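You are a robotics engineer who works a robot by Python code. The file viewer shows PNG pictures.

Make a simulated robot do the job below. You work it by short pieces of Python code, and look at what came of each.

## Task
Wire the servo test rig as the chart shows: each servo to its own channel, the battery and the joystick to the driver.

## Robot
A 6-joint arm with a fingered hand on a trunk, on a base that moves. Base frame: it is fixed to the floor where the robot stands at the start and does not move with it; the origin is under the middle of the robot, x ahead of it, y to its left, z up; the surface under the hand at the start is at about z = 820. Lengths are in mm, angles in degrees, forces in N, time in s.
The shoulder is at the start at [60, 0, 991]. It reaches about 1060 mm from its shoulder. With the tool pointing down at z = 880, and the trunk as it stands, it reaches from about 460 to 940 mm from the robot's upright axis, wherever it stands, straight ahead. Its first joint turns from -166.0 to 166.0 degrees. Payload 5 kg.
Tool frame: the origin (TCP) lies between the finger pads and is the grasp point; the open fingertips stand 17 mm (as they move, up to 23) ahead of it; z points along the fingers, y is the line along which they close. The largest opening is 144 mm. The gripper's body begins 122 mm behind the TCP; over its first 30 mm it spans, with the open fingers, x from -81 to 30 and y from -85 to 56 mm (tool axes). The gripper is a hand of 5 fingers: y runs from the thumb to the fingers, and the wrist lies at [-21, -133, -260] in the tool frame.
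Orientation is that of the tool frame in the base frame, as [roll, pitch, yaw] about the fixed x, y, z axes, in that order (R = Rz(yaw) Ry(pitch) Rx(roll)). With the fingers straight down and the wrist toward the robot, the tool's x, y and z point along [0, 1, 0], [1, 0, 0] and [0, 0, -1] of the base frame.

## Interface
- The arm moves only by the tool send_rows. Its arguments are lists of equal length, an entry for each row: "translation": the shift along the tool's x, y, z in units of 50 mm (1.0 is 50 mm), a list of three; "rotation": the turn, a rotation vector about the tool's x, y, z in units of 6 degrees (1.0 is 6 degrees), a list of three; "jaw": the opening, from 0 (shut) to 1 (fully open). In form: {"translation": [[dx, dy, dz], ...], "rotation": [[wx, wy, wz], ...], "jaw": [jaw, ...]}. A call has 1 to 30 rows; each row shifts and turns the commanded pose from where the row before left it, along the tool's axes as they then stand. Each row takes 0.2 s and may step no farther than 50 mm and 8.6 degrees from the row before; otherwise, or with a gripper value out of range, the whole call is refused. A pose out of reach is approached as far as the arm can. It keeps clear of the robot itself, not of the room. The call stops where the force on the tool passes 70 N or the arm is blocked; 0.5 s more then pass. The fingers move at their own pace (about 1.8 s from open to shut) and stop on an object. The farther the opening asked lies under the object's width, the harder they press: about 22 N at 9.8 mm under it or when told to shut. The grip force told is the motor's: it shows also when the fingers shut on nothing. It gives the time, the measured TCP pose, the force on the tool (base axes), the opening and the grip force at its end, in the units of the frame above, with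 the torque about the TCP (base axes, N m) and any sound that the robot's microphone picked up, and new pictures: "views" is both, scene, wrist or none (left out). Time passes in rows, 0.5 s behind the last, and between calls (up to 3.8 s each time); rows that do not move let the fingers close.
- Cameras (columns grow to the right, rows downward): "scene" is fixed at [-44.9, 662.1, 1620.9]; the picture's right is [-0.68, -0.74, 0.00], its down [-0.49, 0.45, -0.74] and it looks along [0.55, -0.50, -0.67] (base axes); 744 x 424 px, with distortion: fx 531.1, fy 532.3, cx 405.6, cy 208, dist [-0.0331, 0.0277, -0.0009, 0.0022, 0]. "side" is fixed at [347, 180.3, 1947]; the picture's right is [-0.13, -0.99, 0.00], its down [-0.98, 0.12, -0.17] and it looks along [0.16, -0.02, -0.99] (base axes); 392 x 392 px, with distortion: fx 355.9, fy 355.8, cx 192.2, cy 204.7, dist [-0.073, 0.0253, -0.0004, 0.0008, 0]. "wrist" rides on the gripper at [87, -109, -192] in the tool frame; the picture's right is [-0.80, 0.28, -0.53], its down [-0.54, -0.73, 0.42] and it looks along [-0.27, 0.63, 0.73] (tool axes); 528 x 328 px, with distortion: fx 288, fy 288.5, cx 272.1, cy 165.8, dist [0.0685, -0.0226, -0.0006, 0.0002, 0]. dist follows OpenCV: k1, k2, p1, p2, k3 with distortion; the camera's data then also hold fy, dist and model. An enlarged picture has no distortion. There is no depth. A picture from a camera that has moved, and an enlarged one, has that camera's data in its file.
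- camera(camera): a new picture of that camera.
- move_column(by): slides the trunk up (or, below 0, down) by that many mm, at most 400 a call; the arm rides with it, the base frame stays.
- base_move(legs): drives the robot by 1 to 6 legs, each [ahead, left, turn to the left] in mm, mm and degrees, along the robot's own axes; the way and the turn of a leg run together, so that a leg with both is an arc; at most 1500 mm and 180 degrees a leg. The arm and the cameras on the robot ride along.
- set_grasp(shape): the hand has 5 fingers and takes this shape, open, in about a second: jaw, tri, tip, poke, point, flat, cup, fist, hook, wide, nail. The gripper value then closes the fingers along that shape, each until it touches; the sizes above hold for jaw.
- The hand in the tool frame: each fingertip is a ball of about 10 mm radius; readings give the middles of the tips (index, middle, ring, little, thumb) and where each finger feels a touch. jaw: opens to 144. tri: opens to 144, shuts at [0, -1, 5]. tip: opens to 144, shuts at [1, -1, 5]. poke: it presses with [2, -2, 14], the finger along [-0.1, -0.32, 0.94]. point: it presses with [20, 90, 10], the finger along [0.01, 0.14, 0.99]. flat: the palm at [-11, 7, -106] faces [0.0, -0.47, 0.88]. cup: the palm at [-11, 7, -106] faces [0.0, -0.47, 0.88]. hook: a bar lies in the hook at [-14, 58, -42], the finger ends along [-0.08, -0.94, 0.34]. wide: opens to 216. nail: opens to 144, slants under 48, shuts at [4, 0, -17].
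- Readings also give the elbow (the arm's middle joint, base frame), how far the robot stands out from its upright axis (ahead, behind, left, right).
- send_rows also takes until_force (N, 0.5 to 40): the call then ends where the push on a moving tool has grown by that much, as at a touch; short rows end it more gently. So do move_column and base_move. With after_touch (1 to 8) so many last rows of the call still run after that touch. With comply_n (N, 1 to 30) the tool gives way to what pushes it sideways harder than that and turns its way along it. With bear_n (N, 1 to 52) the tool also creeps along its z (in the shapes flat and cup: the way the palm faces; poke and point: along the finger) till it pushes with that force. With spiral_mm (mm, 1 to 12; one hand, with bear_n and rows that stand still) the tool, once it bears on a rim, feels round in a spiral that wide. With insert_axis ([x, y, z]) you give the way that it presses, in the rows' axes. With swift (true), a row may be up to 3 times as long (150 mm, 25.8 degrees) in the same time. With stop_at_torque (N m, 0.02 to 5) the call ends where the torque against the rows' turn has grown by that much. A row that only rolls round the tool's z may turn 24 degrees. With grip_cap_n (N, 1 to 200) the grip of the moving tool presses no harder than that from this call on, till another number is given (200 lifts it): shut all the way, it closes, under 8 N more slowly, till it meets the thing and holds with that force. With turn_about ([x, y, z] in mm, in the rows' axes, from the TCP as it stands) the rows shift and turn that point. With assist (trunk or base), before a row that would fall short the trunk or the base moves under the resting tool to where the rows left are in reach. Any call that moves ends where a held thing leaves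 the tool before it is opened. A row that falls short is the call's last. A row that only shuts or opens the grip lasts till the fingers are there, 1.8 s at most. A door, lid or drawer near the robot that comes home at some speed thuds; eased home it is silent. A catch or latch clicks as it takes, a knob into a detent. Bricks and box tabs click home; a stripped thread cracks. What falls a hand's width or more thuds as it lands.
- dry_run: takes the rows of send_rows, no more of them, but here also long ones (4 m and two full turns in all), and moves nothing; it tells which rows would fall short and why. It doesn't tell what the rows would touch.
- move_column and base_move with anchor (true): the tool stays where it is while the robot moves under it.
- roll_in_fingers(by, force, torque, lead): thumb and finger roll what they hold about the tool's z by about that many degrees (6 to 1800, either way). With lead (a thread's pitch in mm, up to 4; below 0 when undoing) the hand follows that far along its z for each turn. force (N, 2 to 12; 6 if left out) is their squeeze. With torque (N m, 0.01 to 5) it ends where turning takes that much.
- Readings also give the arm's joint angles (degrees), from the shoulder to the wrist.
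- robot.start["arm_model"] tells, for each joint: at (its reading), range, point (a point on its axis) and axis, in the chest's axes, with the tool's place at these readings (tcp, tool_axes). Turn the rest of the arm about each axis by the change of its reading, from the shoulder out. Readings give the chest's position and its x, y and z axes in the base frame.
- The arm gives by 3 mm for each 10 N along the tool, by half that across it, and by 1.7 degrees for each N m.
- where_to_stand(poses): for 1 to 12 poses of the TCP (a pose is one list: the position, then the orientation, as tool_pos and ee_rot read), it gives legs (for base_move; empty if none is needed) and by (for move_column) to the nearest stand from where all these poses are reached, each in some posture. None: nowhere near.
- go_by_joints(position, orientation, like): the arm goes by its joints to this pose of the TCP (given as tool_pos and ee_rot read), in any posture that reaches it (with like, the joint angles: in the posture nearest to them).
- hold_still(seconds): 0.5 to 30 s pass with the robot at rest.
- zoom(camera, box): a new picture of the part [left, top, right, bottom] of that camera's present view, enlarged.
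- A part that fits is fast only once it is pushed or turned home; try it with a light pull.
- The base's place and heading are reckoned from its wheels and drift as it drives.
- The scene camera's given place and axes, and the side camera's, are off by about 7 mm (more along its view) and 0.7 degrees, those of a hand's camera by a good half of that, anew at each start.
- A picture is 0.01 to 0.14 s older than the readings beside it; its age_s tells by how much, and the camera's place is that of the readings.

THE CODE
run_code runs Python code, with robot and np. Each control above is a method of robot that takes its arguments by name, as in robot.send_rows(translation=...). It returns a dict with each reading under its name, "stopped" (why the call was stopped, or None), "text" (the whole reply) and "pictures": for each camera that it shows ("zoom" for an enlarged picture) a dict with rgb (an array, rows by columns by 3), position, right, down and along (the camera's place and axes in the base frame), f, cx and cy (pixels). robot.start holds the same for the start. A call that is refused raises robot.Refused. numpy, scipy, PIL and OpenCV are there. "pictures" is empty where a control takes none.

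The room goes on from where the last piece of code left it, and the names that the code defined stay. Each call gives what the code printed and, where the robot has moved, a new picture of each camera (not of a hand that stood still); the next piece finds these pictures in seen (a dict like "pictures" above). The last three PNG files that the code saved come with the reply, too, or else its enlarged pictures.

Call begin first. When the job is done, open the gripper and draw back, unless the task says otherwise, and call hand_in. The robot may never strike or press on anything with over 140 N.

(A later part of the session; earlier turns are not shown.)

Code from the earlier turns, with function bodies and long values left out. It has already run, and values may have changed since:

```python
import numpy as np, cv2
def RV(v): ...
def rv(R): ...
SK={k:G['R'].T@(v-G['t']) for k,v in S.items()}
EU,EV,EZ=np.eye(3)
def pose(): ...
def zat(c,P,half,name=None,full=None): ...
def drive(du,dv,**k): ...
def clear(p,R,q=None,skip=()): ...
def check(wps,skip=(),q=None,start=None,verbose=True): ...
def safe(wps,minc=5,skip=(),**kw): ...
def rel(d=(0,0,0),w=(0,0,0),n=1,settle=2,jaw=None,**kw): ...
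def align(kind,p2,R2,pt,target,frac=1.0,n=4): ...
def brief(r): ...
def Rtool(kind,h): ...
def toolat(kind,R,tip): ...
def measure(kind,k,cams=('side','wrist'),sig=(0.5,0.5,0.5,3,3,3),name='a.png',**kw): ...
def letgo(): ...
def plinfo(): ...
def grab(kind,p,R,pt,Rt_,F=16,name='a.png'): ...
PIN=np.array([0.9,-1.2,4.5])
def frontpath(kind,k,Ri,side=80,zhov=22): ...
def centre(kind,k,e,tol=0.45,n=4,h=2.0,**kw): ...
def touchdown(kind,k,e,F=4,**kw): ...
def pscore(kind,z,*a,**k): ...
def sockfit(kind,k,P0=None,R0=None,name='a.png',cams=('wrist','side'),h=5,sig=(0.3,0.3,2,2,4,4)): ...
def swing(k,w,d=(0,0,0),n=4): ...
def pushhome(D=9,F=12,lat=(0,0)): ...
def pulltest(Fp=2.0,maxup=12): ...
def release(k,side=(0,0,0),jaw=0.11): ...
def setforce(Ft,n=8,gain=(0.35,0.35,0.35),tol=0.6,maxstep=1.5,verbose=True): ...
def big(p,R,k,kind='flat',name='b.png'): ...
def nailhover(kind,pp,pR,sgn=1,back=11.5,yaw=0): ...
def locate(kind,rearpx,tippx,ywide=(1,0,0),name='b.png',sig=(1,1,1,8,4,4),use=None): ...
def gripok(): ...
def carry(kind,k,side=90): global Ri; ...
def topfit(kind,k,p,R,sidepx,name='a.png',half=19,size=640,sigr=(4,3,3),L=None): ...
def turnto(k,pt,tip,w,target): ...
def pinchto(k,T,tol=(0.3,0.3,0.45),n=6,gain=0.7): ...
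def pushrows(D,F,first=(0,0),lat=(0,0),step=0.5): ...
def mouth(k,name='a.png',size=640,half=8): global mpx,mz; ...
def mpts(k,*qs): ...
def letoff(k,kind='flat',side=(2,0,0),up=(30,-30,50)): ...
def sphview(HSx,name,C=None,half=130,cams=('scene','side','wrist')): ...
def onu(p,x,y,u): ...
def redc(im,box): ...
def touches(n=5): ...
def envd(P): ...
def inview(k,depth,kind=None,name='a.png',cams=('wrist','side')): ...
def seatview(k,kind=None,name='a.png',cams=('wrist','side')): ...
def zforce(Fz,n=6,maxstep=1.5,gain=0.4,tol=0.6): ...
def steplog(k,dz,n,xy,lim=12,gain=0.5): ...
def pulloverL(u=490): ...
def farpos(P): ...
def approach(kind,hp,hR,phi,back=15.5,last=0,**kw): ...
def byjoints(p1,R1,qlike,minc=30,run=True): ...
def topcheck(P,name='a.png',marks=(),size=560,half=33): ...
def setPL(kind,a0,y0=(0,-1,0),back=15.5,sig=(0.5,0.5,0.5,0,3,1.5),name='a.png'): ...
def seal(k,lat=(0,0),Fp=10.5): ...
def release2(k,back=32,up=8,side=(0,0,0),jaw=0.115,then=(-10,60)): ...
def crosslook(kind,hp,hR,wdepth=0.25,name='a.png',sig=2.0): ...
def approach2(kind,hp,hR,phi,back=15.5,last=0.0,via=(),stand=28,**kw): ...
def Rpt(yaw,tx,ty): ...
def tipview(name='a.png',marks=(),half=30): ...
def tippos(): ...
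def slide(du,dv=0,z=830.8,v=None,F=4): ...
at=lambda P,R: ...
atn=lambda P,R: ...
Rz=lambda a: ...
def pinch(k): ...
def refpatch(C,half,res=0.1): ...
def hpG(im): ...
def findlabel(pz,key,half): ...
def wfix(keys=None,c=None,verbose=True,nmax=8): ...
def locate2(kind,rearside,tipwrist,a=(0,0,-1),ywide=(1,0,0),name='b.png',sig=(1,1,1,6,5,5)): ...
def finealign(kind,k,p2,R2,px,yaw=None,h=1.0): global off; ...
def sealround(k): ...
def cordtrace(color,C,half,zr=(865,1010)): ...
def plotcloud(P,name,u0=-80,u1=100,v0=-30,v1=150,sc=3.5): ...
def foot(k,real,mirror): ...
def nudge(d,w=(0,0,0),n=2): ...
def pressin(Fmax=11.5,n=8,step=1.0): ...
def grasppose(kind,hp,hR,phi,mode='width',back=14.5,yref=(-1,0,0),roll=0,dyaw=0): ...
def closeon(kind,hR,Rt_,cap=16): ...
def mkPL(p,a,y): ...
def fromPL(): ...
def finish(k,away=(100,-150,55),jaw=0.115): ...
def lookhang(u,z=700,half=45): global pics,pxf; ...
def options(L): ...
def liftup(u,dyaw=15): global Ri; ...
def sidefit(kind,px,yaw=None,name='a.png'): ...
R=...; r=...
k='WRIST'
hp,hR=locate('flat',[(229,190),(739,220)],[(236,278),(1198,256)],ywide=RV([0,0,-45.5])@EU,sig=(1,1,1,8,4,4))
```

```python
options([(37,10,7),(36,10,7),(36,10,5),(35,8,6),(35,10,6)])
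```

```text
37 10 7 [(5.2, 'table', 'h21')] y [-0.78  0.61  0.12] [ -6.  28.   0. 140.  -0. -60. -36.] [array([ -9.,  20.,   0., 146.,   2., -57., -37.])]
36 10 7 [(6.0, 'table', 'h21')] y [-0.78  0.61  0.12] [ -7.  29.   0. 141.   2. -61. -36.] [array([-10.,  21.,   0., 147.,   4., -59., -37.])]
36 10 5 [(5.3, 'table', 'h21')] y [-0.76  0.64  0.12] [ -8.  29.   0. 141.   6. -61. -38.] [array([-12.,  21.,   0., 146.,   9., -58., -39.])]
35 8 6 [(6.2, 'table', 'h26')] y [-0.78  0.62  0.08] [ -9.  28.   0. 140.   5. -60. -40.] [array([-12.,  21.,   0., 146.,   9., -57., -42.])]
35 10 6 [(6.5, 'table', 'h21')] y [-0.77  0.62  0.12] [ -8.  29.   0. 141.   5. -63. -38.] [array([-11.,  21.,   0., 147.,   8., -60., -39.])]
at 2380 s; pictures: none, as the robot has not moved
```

```python
pg,Rg_=grasppose('flat',hp,hR,36,back=15.5,roll=9,dyaw=7);print(clear(pg,Rg_)[:2])
p,R=pose()
via=[(np.array([140,-185,735.]),RV(rv(Rg_@R.T)*0.6)@R)]
pt,Rt_=approach2('flat',hp,hR,36,stand=20,roll=9,dyaw=7,via=via)
```

```text
[(6.1, 'table', 'h21'), (36.4, 'board', 'h26')]
grasp clearance [(6.1, 'table', 'h21'), (36.4, 'board', 'h26')]
check: worst (11.6, 'table', 'h21', [136.0, -114.0, 727.0]) maxjstep 15.9 ikerr 19.7 qend [ -8.  25.   0. 143.   3. -59. -38.] min|J6| 55.0
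NOT RUN: clearance/ik
Traceback (most recent call last):
  File "code370", line 4, in <module>
    pt,Rt_=approach2('flat',hp,hR,36,stand=20,roll=9,dyaw=7,via=via)
           ~~~~~~~~~^^^^^^^^^^^^^^^^^^^^^^^^^^^^^^^^^^^^^^^^^^^^^^^^
  File "code213", line 10, in approach2
    if np.linalg.norm(pose()[0]-(pg-stand*Rg_[:,2]))>8: raise Exception('not at pregrasp')
                                                        ^^^^^^^^^^^^^^^^^^^^^^^^^^^^^^^^^^
Exception: not at pregrasp
at 2380 s; pictures: none, as the robot has not moved
```

```python
print([j['range'] for j in robot.start['arm_model']['joints']] if 'joints' in robot.start['arm_model'] else robot.start['arm_model'])
p,R=pose()
tail=[(pg-45*Rg_[:,2],Rg_),(pg-20*Rg_[:,2],Rg_)]
for vp,fr in [((150,-165,745),0.5),((135,-160,745),0.7),((160,-170,750),0.4)]:
    via=[(np.array(vp,float),RV(rv(Rg_@R.T)*fr)@R)];check(via+tail)
print(tail[0][0])
```

```text
{'at': [36.81, -19.37, 0.0, 109.17, 4.21, 72.22, -63.09], 'range': [[-164.0, 164.0], [-84.0, 118.0], [0.0, 0.0], [2.0, 147.0], [-164.0, 164.0], [-164.0, 164.0], [-172.0, 172.0]], 'point': [[59.8, -0.1, -171.4], [59.8, -0.1, 0.3], [31.6, 21.0, 100.4], [-4.6, 48.1, 346.9], [100.4, -30.5, 386.5], [323.7, -197.7, 387.5], [365.9, -197.7, 331.6]], 'axis': [[0.0002, 0.0001, -1.0], [0.5992, 0.8006, 0.0002], [0.0, 0.0, 0.0], [0.5992, 0.8006, 0.0002], [0.8006, -0.5992, 0.0035], [0.9177, 0.3918, 0.0655], [0.602, 0.0001, -0.7985]], 'slides': [False, False, False, False, False, False, False], 'tcp': [457.1, -176.4, 127.4], 'tool_axes': [[0.0, 1.0, 0.0001], [1.0, 0.0, 0.0002], [0.0002, 0.0001, -1.0]]}
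check: worst (11.6, 'table', 'h21', [136.0, -114.0, 727.0]) maxjstep 11.8 ikerr 3.9 qend [ -8.  25.   0. 143.   3. -59. -38.] min|J6| 57.0
check: worst (11.6, 'table', 'h21', [136.0, -114.0, 727.0]) maxjstep 15.9 ikerr 11.2 qend [ -8.  25.   0. 143.   3. -59. -38.] min|J6| 55.0
check: worst (11.6, 'table', 'h21', [136.0, -114.0, 727.0]) maxjstep 13.9 ikerr 3.3 qend [ -8.  25.   0. 143.   3. -59. -38.] min|J6| 57.0
[ 125.57 -129.26  743.8 ]
at 2380 s; pictures: none, as the robot has not moved
```

```python
drive(0,-35)
p,R=pose();print(p)
via=[(np.array([150,-170,745.]),RV(rv(Rg_@R.T)*0.6)@R)]
pt,Rt_=approach2('flat',hp,hR,36,stand=20,roll=9,dyaw=7,via=via)
```

```text
drive None [-340.0, 224.9, 0.2] [ 129.37 -749.75  990.43]
[ 185.82 -212.79  744.73]
grasp clearance [(6.1, 'table', 'h21'), (36.4, 'board', 'h26')]
check: worst (11.6, 'table', 'h21', [136.0, -114.0, 727.0]) maxjstep 11.8 ikerr 0.0 qend [ -8.  27.   0. 137.   1. -55. -38.] min|J6| 53.0
t 2383.9 p [ 135.74 -112.74  727.73] x [-0.47 -0.49 -0.73] z [ 0.4   0.62 -0.67] F [ 0.34 -0.97  0.9 ] w 23.1 g 0.1 q [-8.3, 26.9, 0.0, 137.2, 0.4, -53.9, -38.1] 
plug [146.37 -99.46 696.35] d [0.83 1.62 1.74] hand off [0. 0. 0.] score 0.43 axis [-0.01 -0.12 -0.99] wide [ 0.7  -0.71  0.08]
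   to go [-1.01 -1.16  5.53]
plug [146.19 -99.84 695.54] d [0.64 1.24 0.92] hand off [0. 0. 0.] score 0.44 axis [-0.01 -0.13 -0.99] wide [ 0.7  -0.71  0.08]
   to go [-1.01 -0.36 11.82]
plug [146.42 -99.91 695.63] d [0.87 1.18 1.01] hand off [0. 0. 0.] score 0.49 axis [-0.01 -0.12 -0.99] wide [ 0.71 -0.7   0.08]
   to go [-1.06  1.93  1.82]
plug [146.22 -99.87 696.99] d [0.67 1.21 2.37] hand off [0. 0. 0.] score 0.49 axis [-0.01 -0.12 -0.99] wide [ 0.7  -0.71  0.08]
== residual [ 0.6  -0.81 -1.01] [-0.12  0.01  0.56]
target in tool (reading) [ 3.58 -1.35  5.77]
at 2386 s; pictures: scene, wrist, side, c.png, a.png
```

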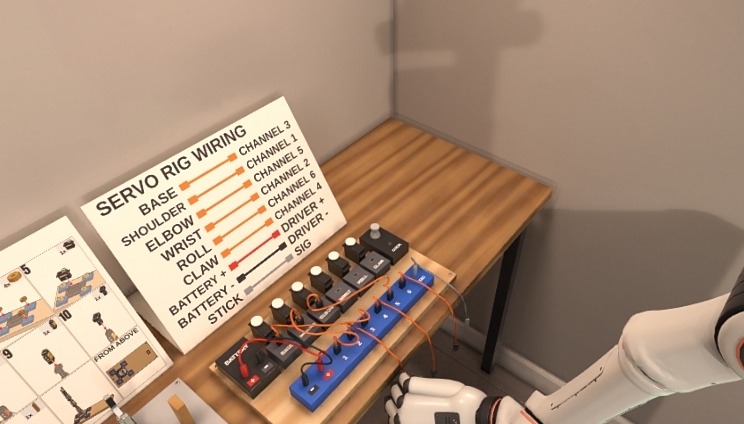

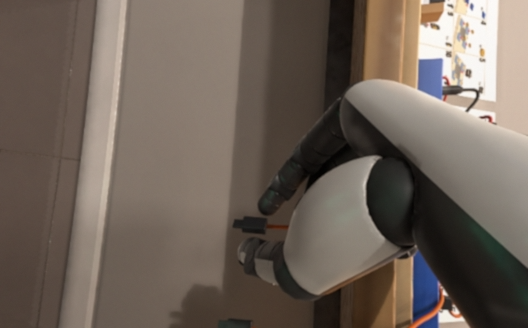

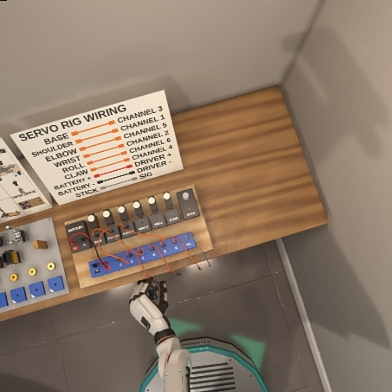

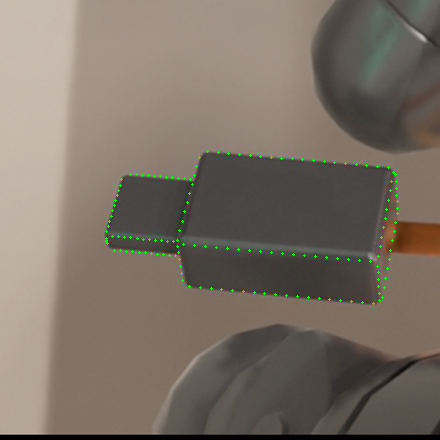

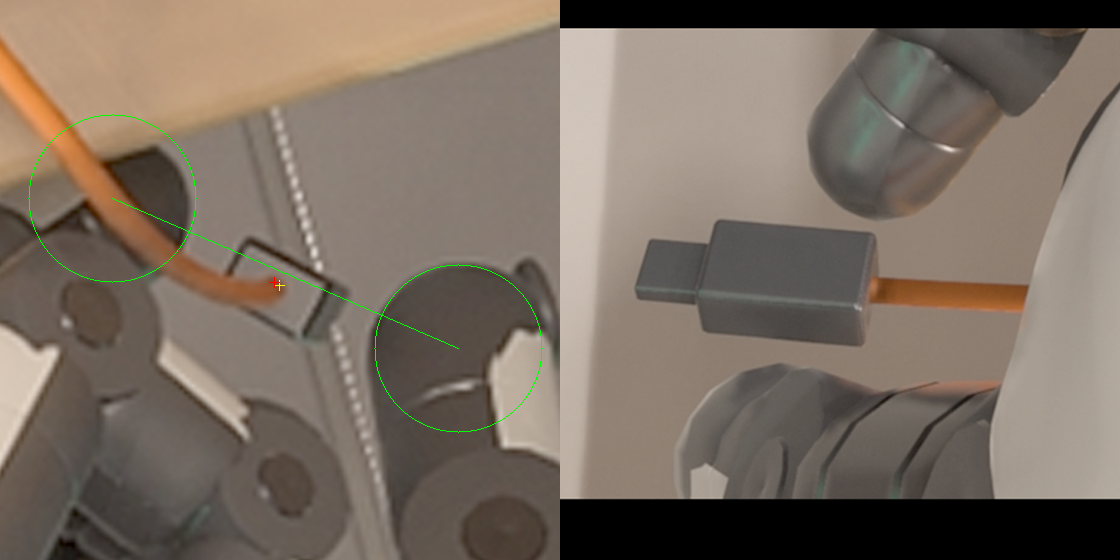

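```python
R=pose()[1];rel(R@np.array([0.6,-0.5,-1.0]),n=2)
pt,Rt_=crosslook('flat',hp,hR,name='c.png');print(Rt_.T@(pg+Rg_@np.array([0,-1.2,0])-pt));topcheck(hp-15.5*hR[:,0],marks=[hp-20*hR[:,0]])
```

```text
plug [145.6  -99.81 696.23] d [0.06 1.27 1.62] hand off [0. 0. 0.] score 0.48 axis [-0.01 -0.12 -0.99] wide [ 0.71 -0.7   0.07]
[0.85 0.29 1.16]
target in tool (reading) [ 2.73 -0.34  6.73]
at 2387 s; pictures: scene, wrist, side, c.png, a.png
```

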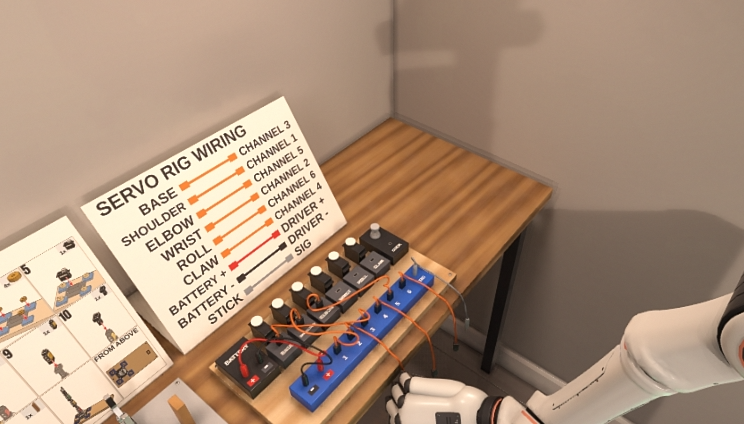

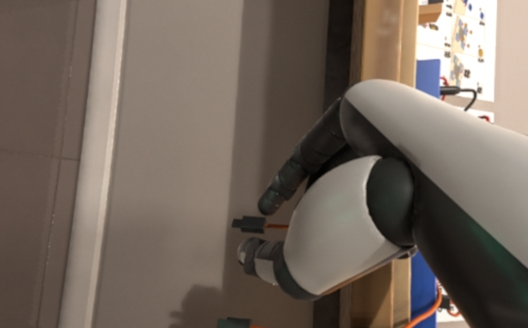

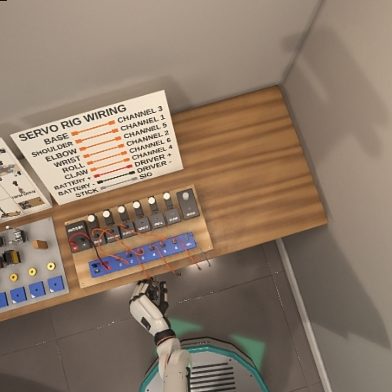

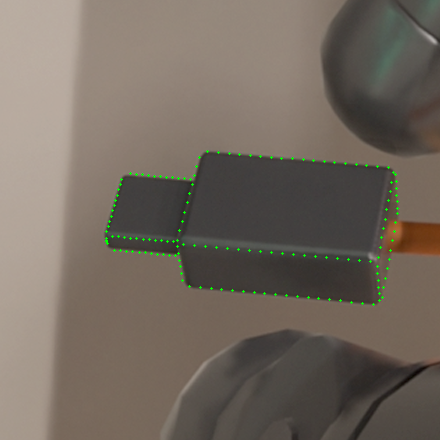

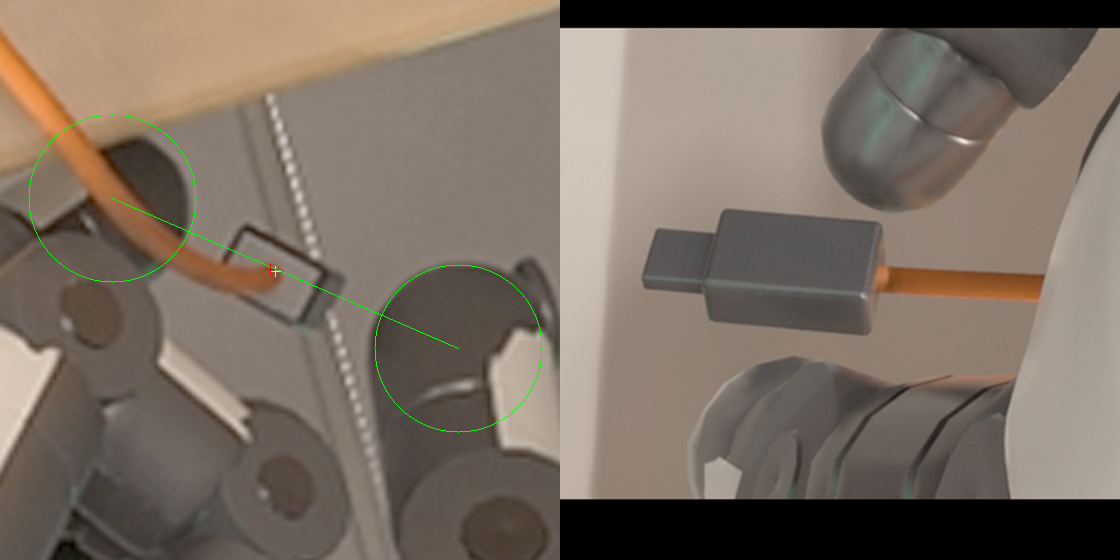

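```python
rel([0,0,-1.3],n=2)
pt,Rt_=crosslook('flat',hp,hR,name='c.png');e=Rt_.T@(pg+Rg_@np.array([0,-1.2,0])-pt);print(e);topcheck(hp-15.5*hR[:,0],marks=[hp-20*hR[:,0]],name='b.png')
if np.linalg.norm(e)<1.3: closeon('flat',hR,Rt_,cap=18)
```

```text
plug [ 145.76 -100.68  697.29] d [0.22 0.41 2.68] hand off [0. 0. 0.] score 0.48 axis [-0.01 -0.12 -0.99] wide [ 0.71 -0.7   0.07]
[0.13 0.98 0.58]
target in tool (reading) [2.62 0.45 7.27]
z 716.7 p [ 144.52 -102.87] F [ 0.53  0.72 -0.2 ] w 5.9 g 4.8 touch [[0.5, 4.0, 4.6], None, None, None, [1.4, -7.9, 5.8]] | None | ['mean force: [-0.02, 0.01, 0.08]']
z 716.7 p [ 144.52 -102.87] F [-0.38 -0.44  0.1 ] w 4.2 g 18.2 touch [[-0.2, 3.9, 4.7], None, None, None, [1.3, -8.3, 5.0]] | None | ['mean force: [0.18, 0.33, -0.03]']
touch idx [0.72 4.   5.04] thumb [ 1.14 -8.28  5.16] centres [ 1.9 11.1  5.8] [  0.  -17.2   5. ] mid [ 0.93 -2.14  5.1 ]
plug [148.3  -99.2  696.95] d [ 2.37  0.68 -0.6 ] hand off [0. 0. 0.] score 0.1 axis [-0.   -0.02 -1.  ] wide [ 0.8  -0.6   0.01]
in tool [12.73 -2.53 14.91] axis [ 0.75 -0.1   0.65] phi 41.1 wide [-0.08 -0.99 -0.06] pinch in plug [-15.81   0.31   0.08]
at 2392 s; pictures: scene, wrist, side, c.png, b.png, a.png
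```

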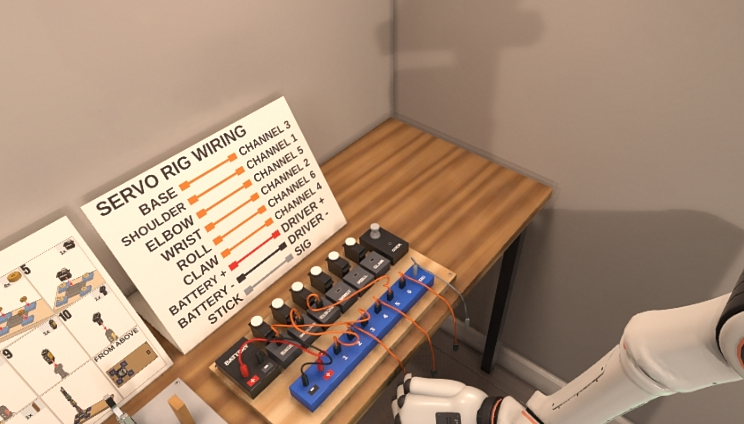

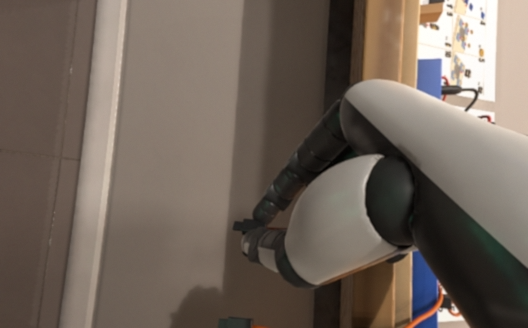

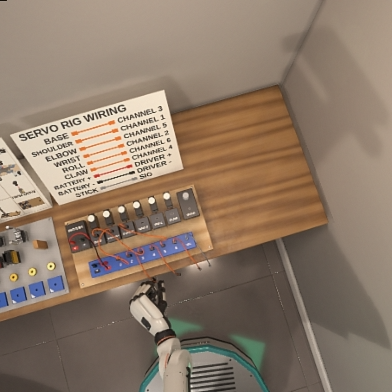

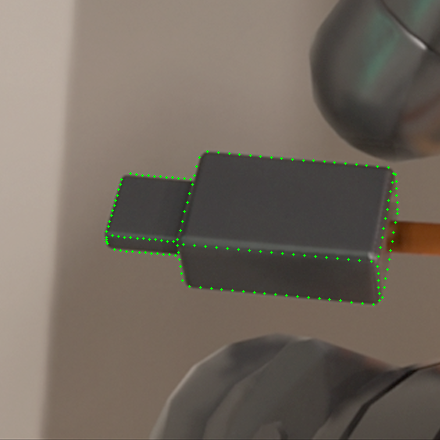

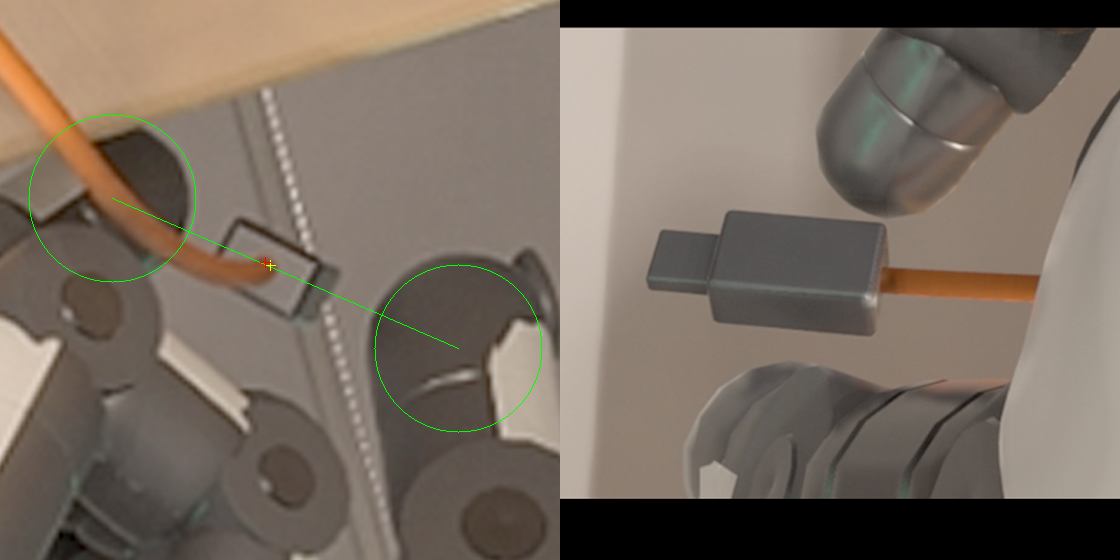

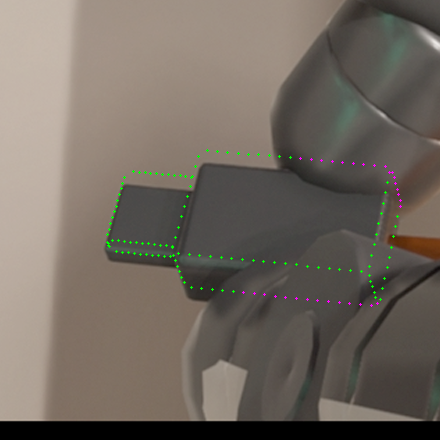

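```python
liftup(170)
```

```text
[-1.06  5.97 -0.45]
check: worst (23.1, 'table', 'h21', [143.0, -125.0, 727.0]) maxjstep 14.0 ikerr 0.0 qend [ 16.   0.   0. 120. -87. -74.  31.] min|J6| 55.0
t 2399.6 p [ 172.37 -132.89  999.03] x [-0.09 -0.66 -0.75] z [-0.07  0.75 -0.66] F [-0.15 -0.28 -0.8 ] w 4.6 g 18.0 q [16.7, 0.9, 0.0, 119.3, -86.5, -74.6, 31.7] 
True
touch idx [0.9  5.5  4.83] thumb [ 0.77 -7.07  4.67] centres [ 1.9 11.1  5.8] [  0.  -17.2   5. ] mid [ 0.83 -0.78  4.75]
plug [ 173.28 -128.57  978.11] d [ 2.36 -0.16  0.03] hand off [0. 0. 0.] score 0.38 axis [ 0.05 -0.1  -0.99] wide [ 0.99 -0.15  0.06]
in tool [12.69 -3.55 13.93] axis [ 0.8  -0.16  0.57] phi 35.5 wide [-0.04 -0.98 -0.22] pinch in plug [-15.26   0.18   0.82]
target in tool (reading) [ 0.9 -1.2  4.5]
at 2401 s; pictures: scene, wrist, side, a.png, b.png, c.png
```

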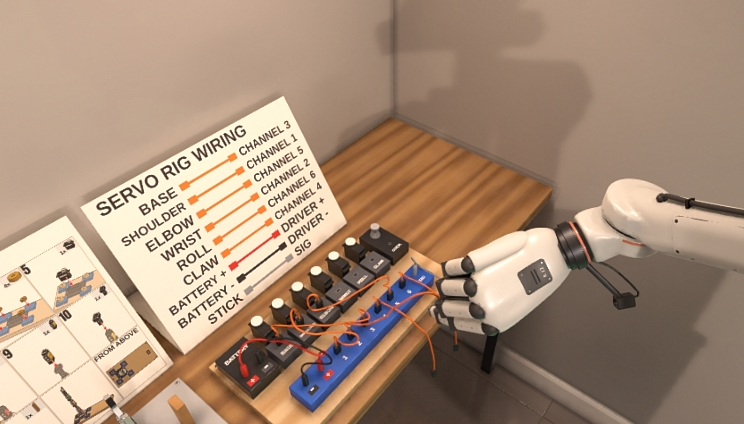

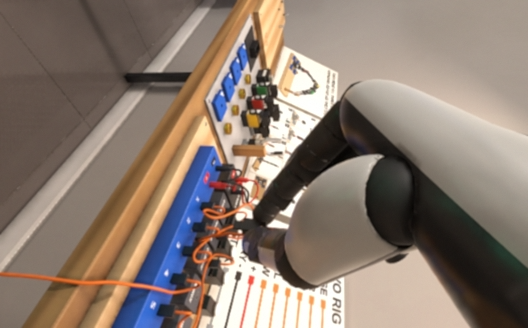

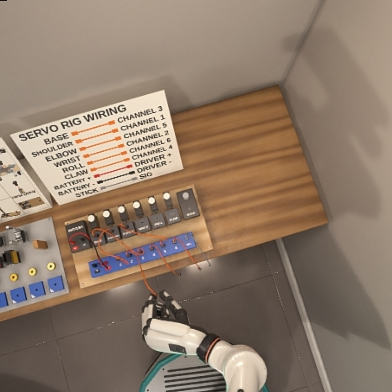

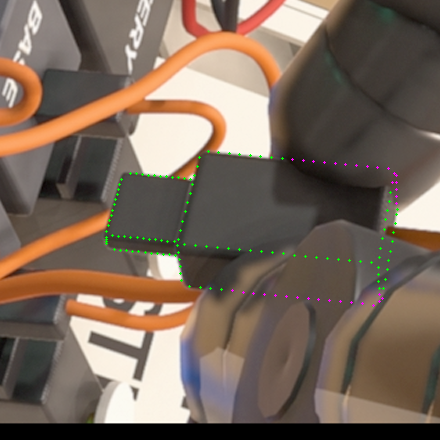

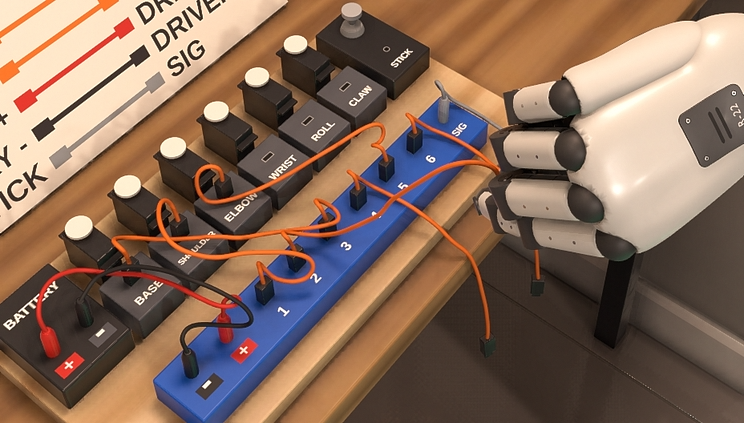

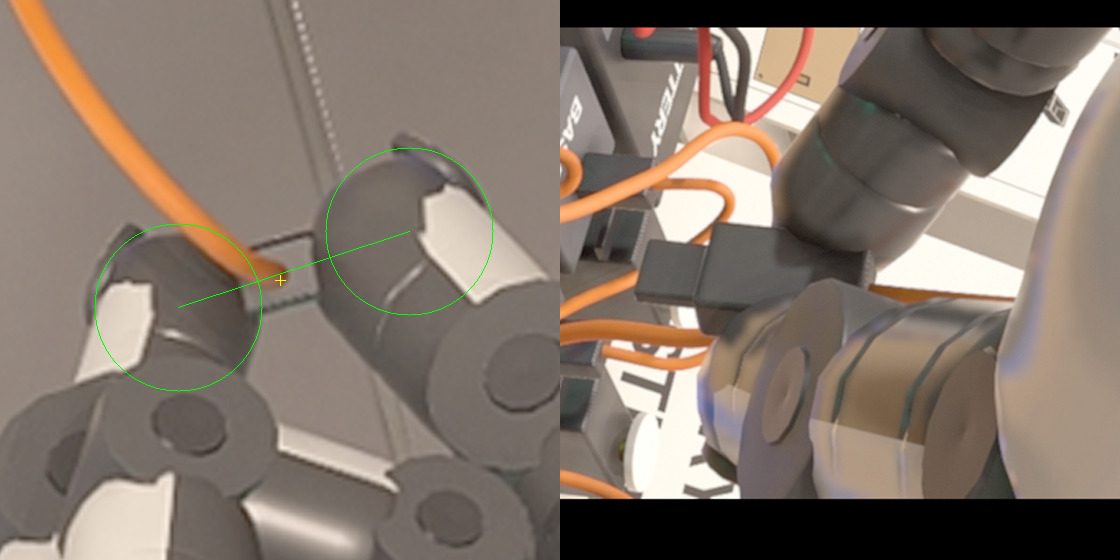

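```python
sidefit('flat',(276,272),yaw=-2)
Ri=Rtool('flat',[0,1,0]); hov=toolat('flat',Ri,SK[k]+[0,0,22]);print(Ri,hov, rv(Ri@pose()[1].T))
zat('side',[150,-10,900],110,'b.png')
```

```text
wfix ['L5', 'L4', 'L3', 'L2', 'L1', 'LD+', 'LWRIST', 'LD-', 'LELBOW', 'WRIST', 'LSHOULDER'] of 11 [ 0.74 -2.26  0.32 -0.03 -0.03  0.11]
true [ 172.18 -133.13  997.27] minus reading [-0.17 -0.15 -1.45] [-0.11  0.01  0.03]
top shift [ 0.39 -0.1   0.02] [0.29, 0.29]
plug [ 173.53 -130.85  978.15] d [-0.41  0.31 -0.11] hand off [0. 0. 0.] score 0.35 axis [ 0.02 -0.09 -1.  ] wide [ 1.   -0.04  0.02]
in tool [12.62 -3.43 14.19] axis [ 0.8  -0.13  0.59] phi 36.3 wide [-0.08 -0.99 -0.11] pinch in plug [-15.35  -0.2    0.89]
[[-0.08 -0.99 -0.11]
 [-0.6  -0.05  0.8 ]
 [-0.8   0.13 -0.59]] [169.59  83.21 911.09] [4.99 1.25 2.45]
at 2401 s; pictures: a.png, b.png
```

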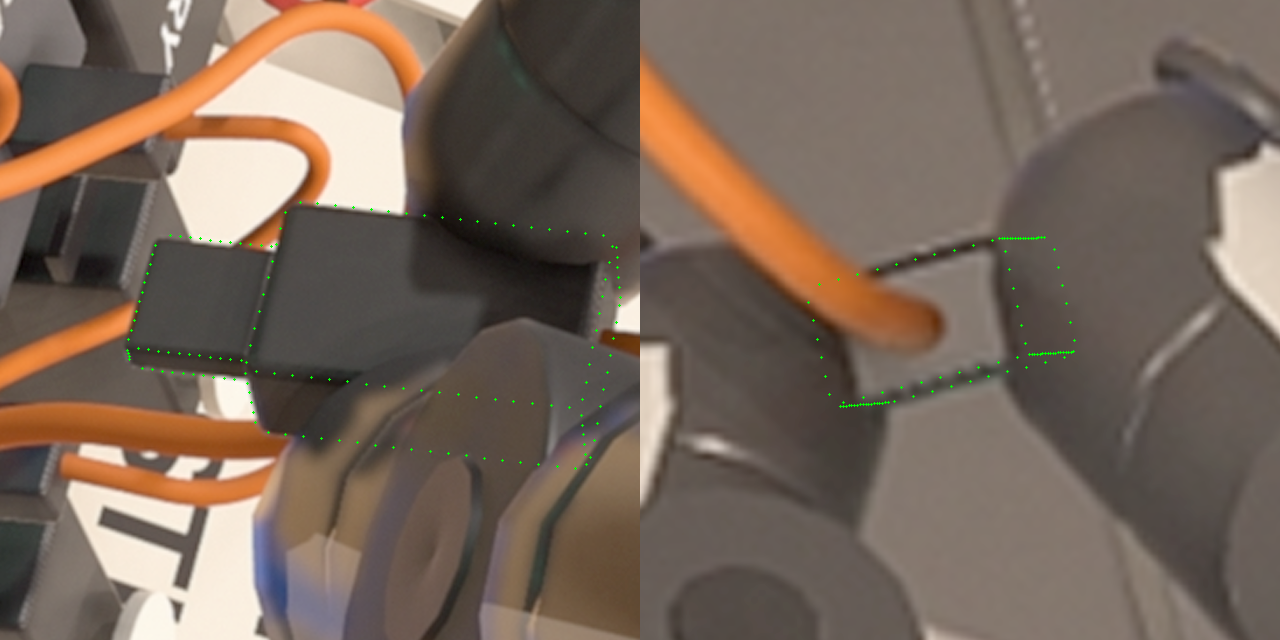

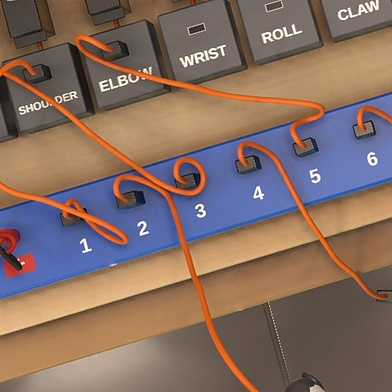

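```python
r=safe([(np.array([215,-75,1015.]),Ri),(np.array([245,5,1012.]),Ri),(np.array([232,75,990.]),Ri),(np.array([190,86,950.]),Ri)],lin=8,ang=3)
print(gripok());touches(3)
zat('scene',[170,40,900],150,'a.png');zat('side',[170,30,900],150,'b.png')
```

```text
check: worst (60.2, 'servos', 'h8', [190.0, 86.0, 950.0]) maxjstep 4.7 ikerr 0.0 qend [ 10.  36.   0.  80. -83. -72.  31.] min|J6| 72.0
t 2409.7 p [189.1   86.93 948.63] x [-0.08 -0.6  -0.8 ] z [-0.11  0.8  -0.59] F [-0.43  0.48 -0.3 ] w 4.6 g 18.0 q [10.4, 36.2, 0.0, 80.8, -82.5, -72.0, 30.3] 
True
touch idx [1.1 4.6 5.3] thumb [ 0.4  -7.03  4.67] centres [ 1.9 11.1  5.8] [ -0.5 -15.    4.4] mid [ 0.75 -1.22  4.98]
at 2411 s; pictures: scene, wrist, side, a.png, b.png
```

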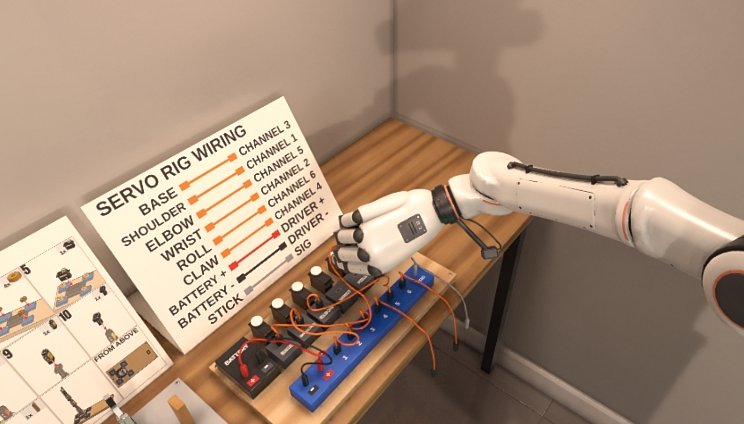

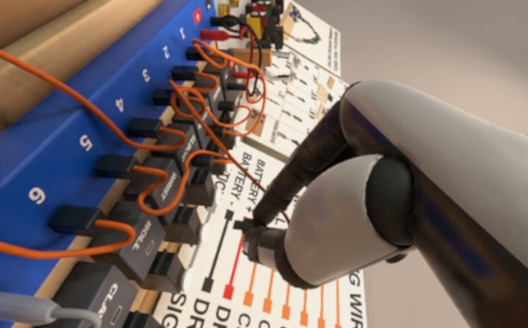

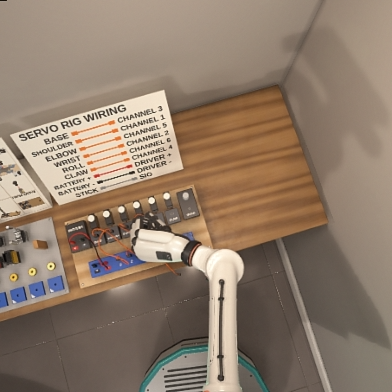

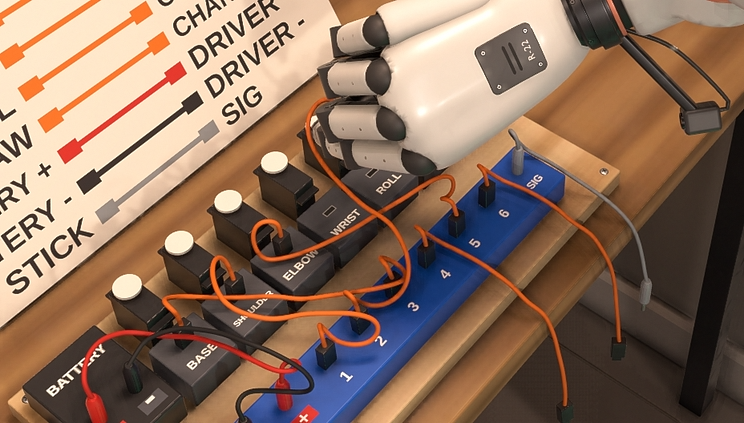

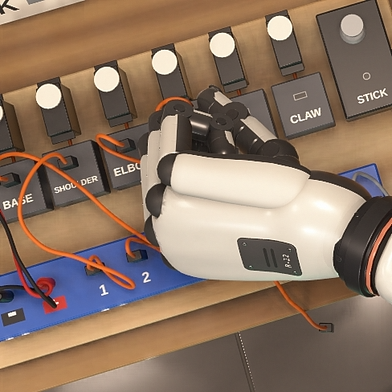

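```python
r=safe([(hov+[4,2,14],Ri),(hov,Ri)],lin=6,ang=3,until_force=3)
p2,R2,pt,e=measure('flat',k,cams=('wrist',),sig=(0.3,0.3,0.3,2,2,2))
zat('scene',[170,50,890],110,'b.png');zat('wrist',SK[k]+[0,0,15],55,'c.png')
```

```text
check: worst (25.9, 'plugELBOW', 'h0', [170.0, 83.0, 911.0]) maxjstep 2.2 ikerr 0.0 qend [  9.  37.   0.  85. -80. -69.  24.] min|J6| 69.0
t 2413.1 p [170.63  82.78 910.93] x [-0.08 -0.6  -0.8 ] z [-0.11  0.8  -0.59] F [0.44 0.23 0.1 ] w 3.1 g 18.0 q [8.9, 37.2, 0.0, 84.9, -79.9, -69.3, 24.0] 
wfix ['L6', 'L5', 'L4', 'L3', 'LROLL', 'L2', 'LWRIST', 'L1', 'LELBOW'] of 11 [-0.32 -1.49  0.1   0.06 -0.03  0.06]
true [169.11  82.38 910.44] minus reading [-1.52 -0.4  -0.49] [-0.06 -0.1  -0.01]
plug [170.33  86.8  891.6 ] d [0.42 0.4  0.03] hand off [ 0.   -0.    0.02] score 0.45 axis [ 0.01  0.01 -1.  ] wide [1.   0.01 0.01]
in tool [12.34 -3.86 14.47] axis [ 0.79 -0.14  0.6 ] phi 37.0 wide [-0.09 -0.99 -0.11] w 3.1 g 18.0
== tip [ 0.01 -0.34 21.38] skew [-0.69  0.58 -0.35]
at 2413 s; pictures: scene, wrist, side, a.png, b.png, c.png
```

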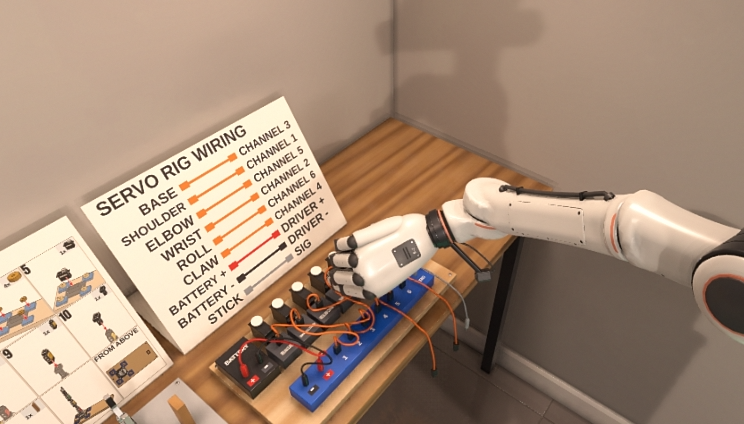

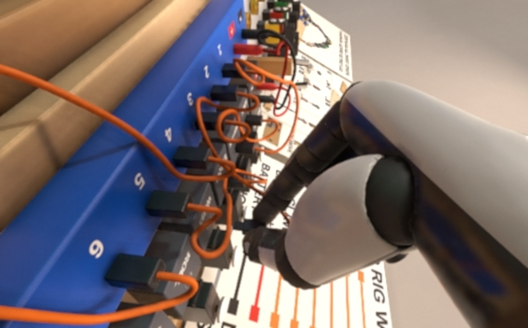

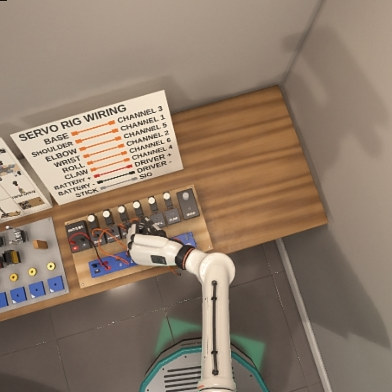

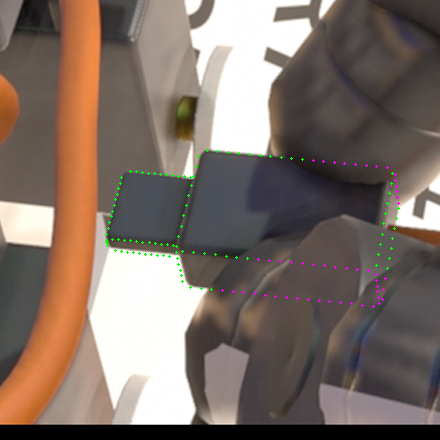

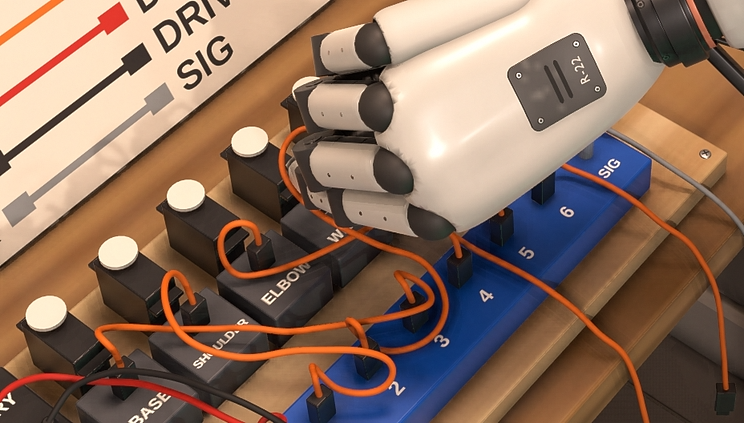

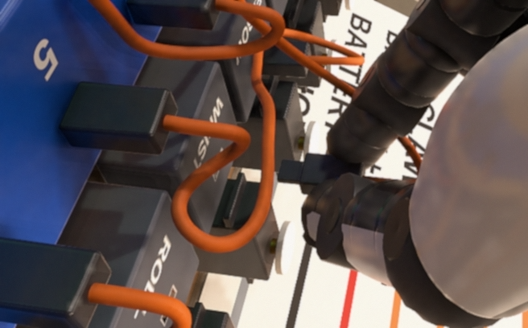

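```python
align('flat',p2,R2,pt,SK[k]+[0,0,4.5],frac=0.5)
p2,R2,pt,e=measure('flat',k,cams=('wrist',),sig=(0.3,0.3,0.3,2,2,2))
big(p2,R2,k);zat('wrist',SK[k]+[0,0,15],55,'c.png')
```

```text
align d [  0.11   0.5  -16.85] w [-0.34  0.29 -0.18]
wfix ['L6', 'L5', 'L4', 'L3', 'LROLL', 'L2', 'ROLL', 'LWRIST', 'WRIST', 'L1'] of 11 [-0.31 -1.42  0.55 -0.12 -0.17  0.09]
true [168.89  83.45 892.81] minus reading [-1.7   0.35 -1.62] [-0.14 -0.1  -0.  ]
plug [169.63  88.04 873.86] d [-0.47  0.2  -0.08] hand off [-0.1   0.02  0.06] score 0.16 axis [ 0.03  0.03 -1.  ] wide [ 1.   -0.03  0.03]
in tool [12.37 -3.52 14.74] axis [ 0.78 -0.17  0.61] phi 38.1 wide [-0.09 -0.98 -0.16] w 3.1 g 18.3
== tip [-0.49  1.05  3.64] skew [-1.83  1.98  1.57]
at 2415 s; pictures: scene, wrist, side, a.png, b.png, c.png
```

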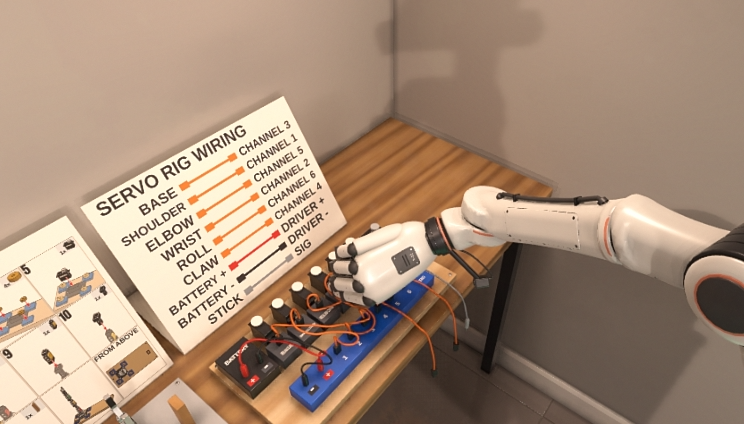

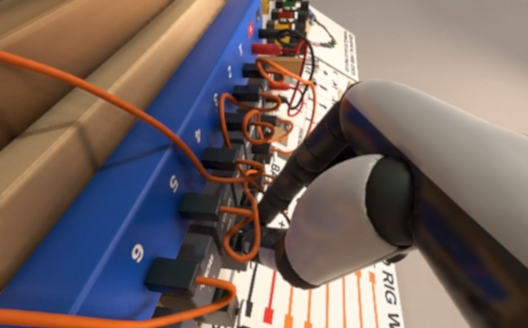

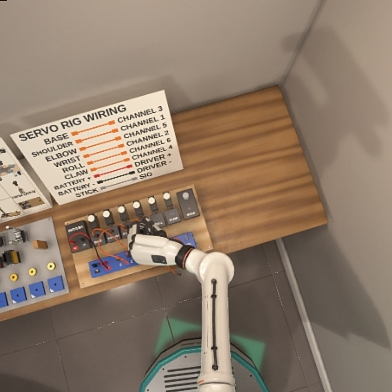

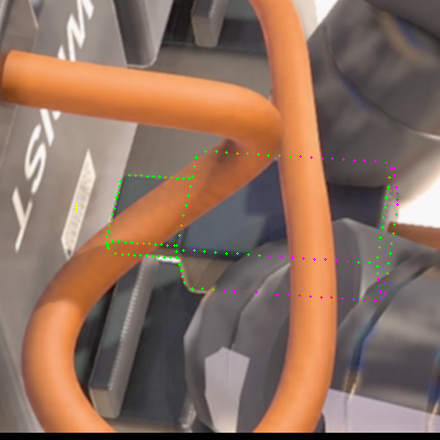

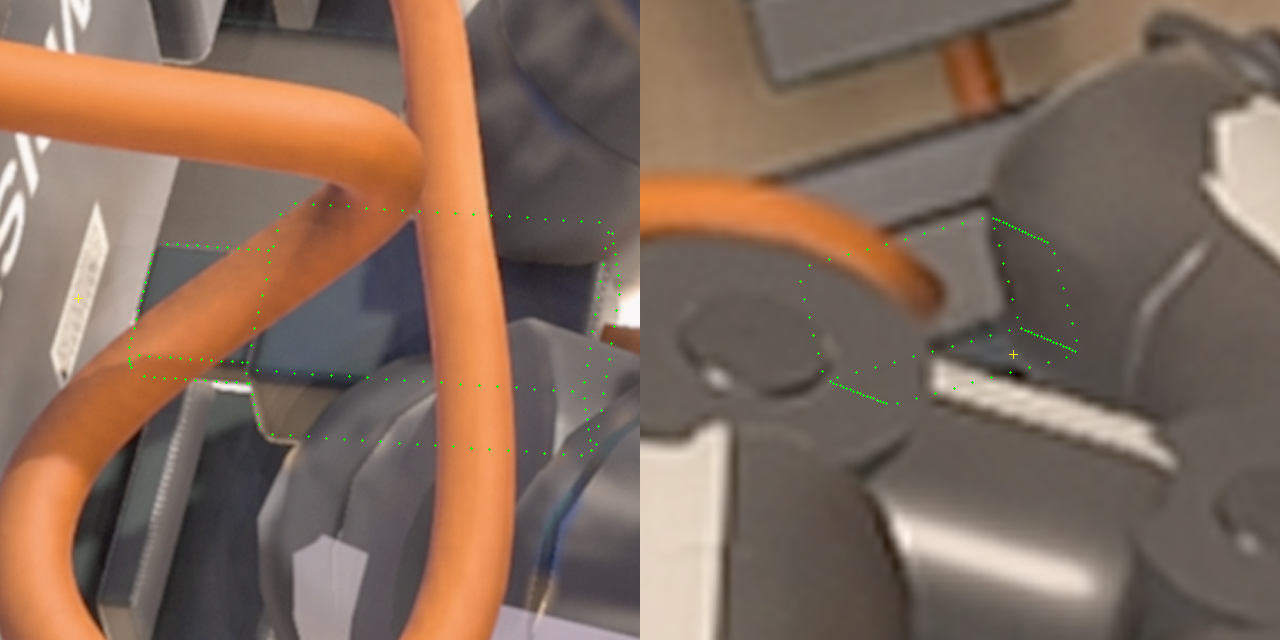

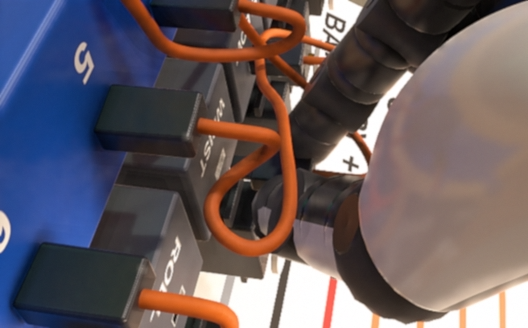

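```python
w=np.array([-0.5,1.3,0]);tip=SK[k]+e+[0,-0.2,0]
off=RV(w)@(pt+pose()[1]@PIN-tip);print(off)
turnto(k,pt,tip,w,[0,0,2.0])
pinchto(k,off+[-0.2,0,0.9]);inview(k,-0.9,name='b.png');mouth(k,'c.png');print(pinch(k)-off)
```

```text
[ 0.01 -1.28 23.3 ]
pinchto [[0.9, -1.74, 25.14], [-0.1, -1.31, 25.05], [-0.37, -1.75, 24.01], [0.28, -1.63, 24.15], [0.59, -1.64, 24.68], [-0.46, -1.48, 24.8]]
pinch rel socket [-0.73 -1.89 23.7 ] n 9
[-0.74 -0.61  0.41]
at 2420 s; pictures: scene, wrist, side, b.png, c.png
```

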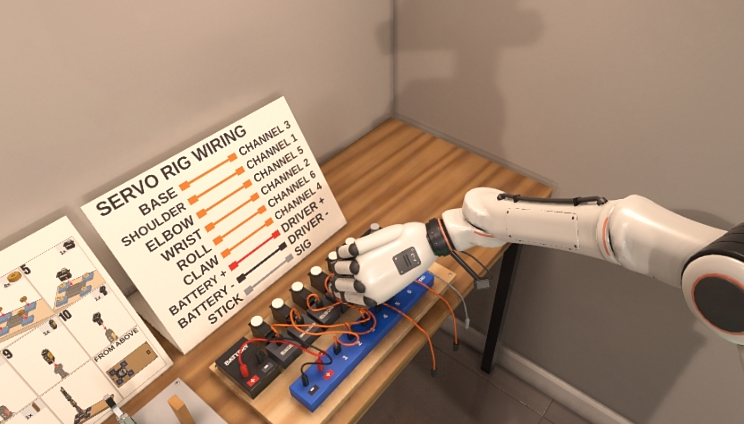

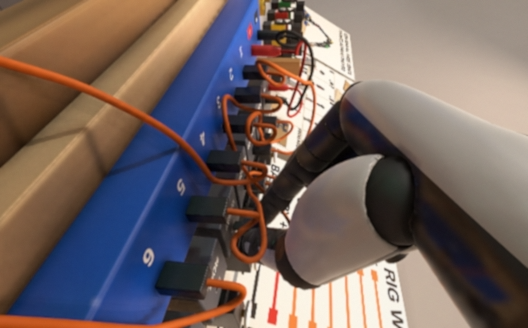

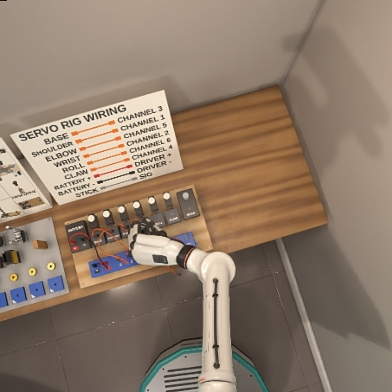

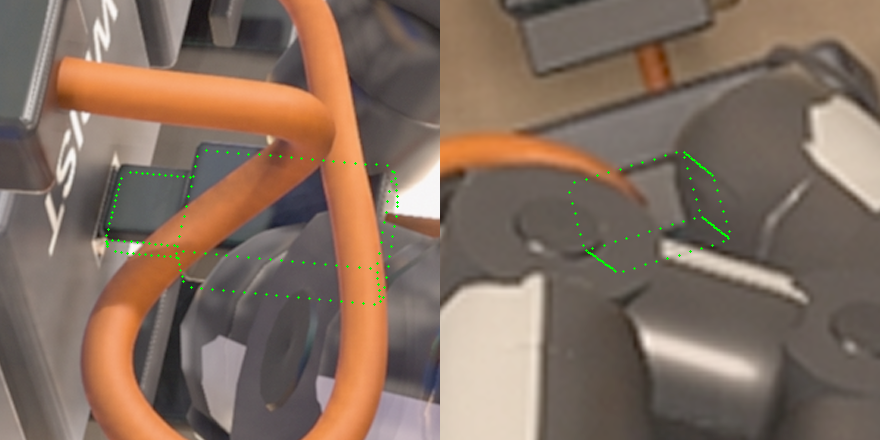

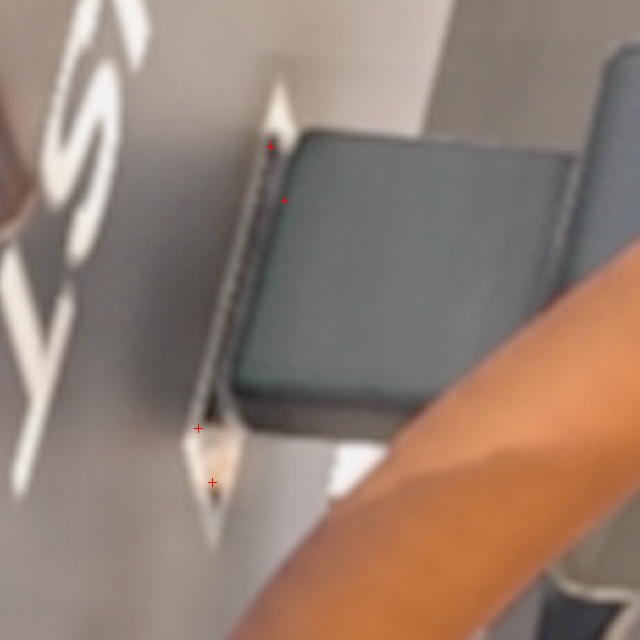

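```python
h,F=pushrows(7,3.5,first=(0.6,0.2));print(pinch(k)-off);mouth(k,'c.png');inview(k,3,name='b.png')
```

```text
push stopped in row 9: th [] [-0.92 -1.01  0.96]
[ 0.88  1.   -1.39]
pinch rel socket [ 0.89 -0.29 21.91] n 9
at 2423 s; pictures: scene, wrist, side, c.png, b.png
```

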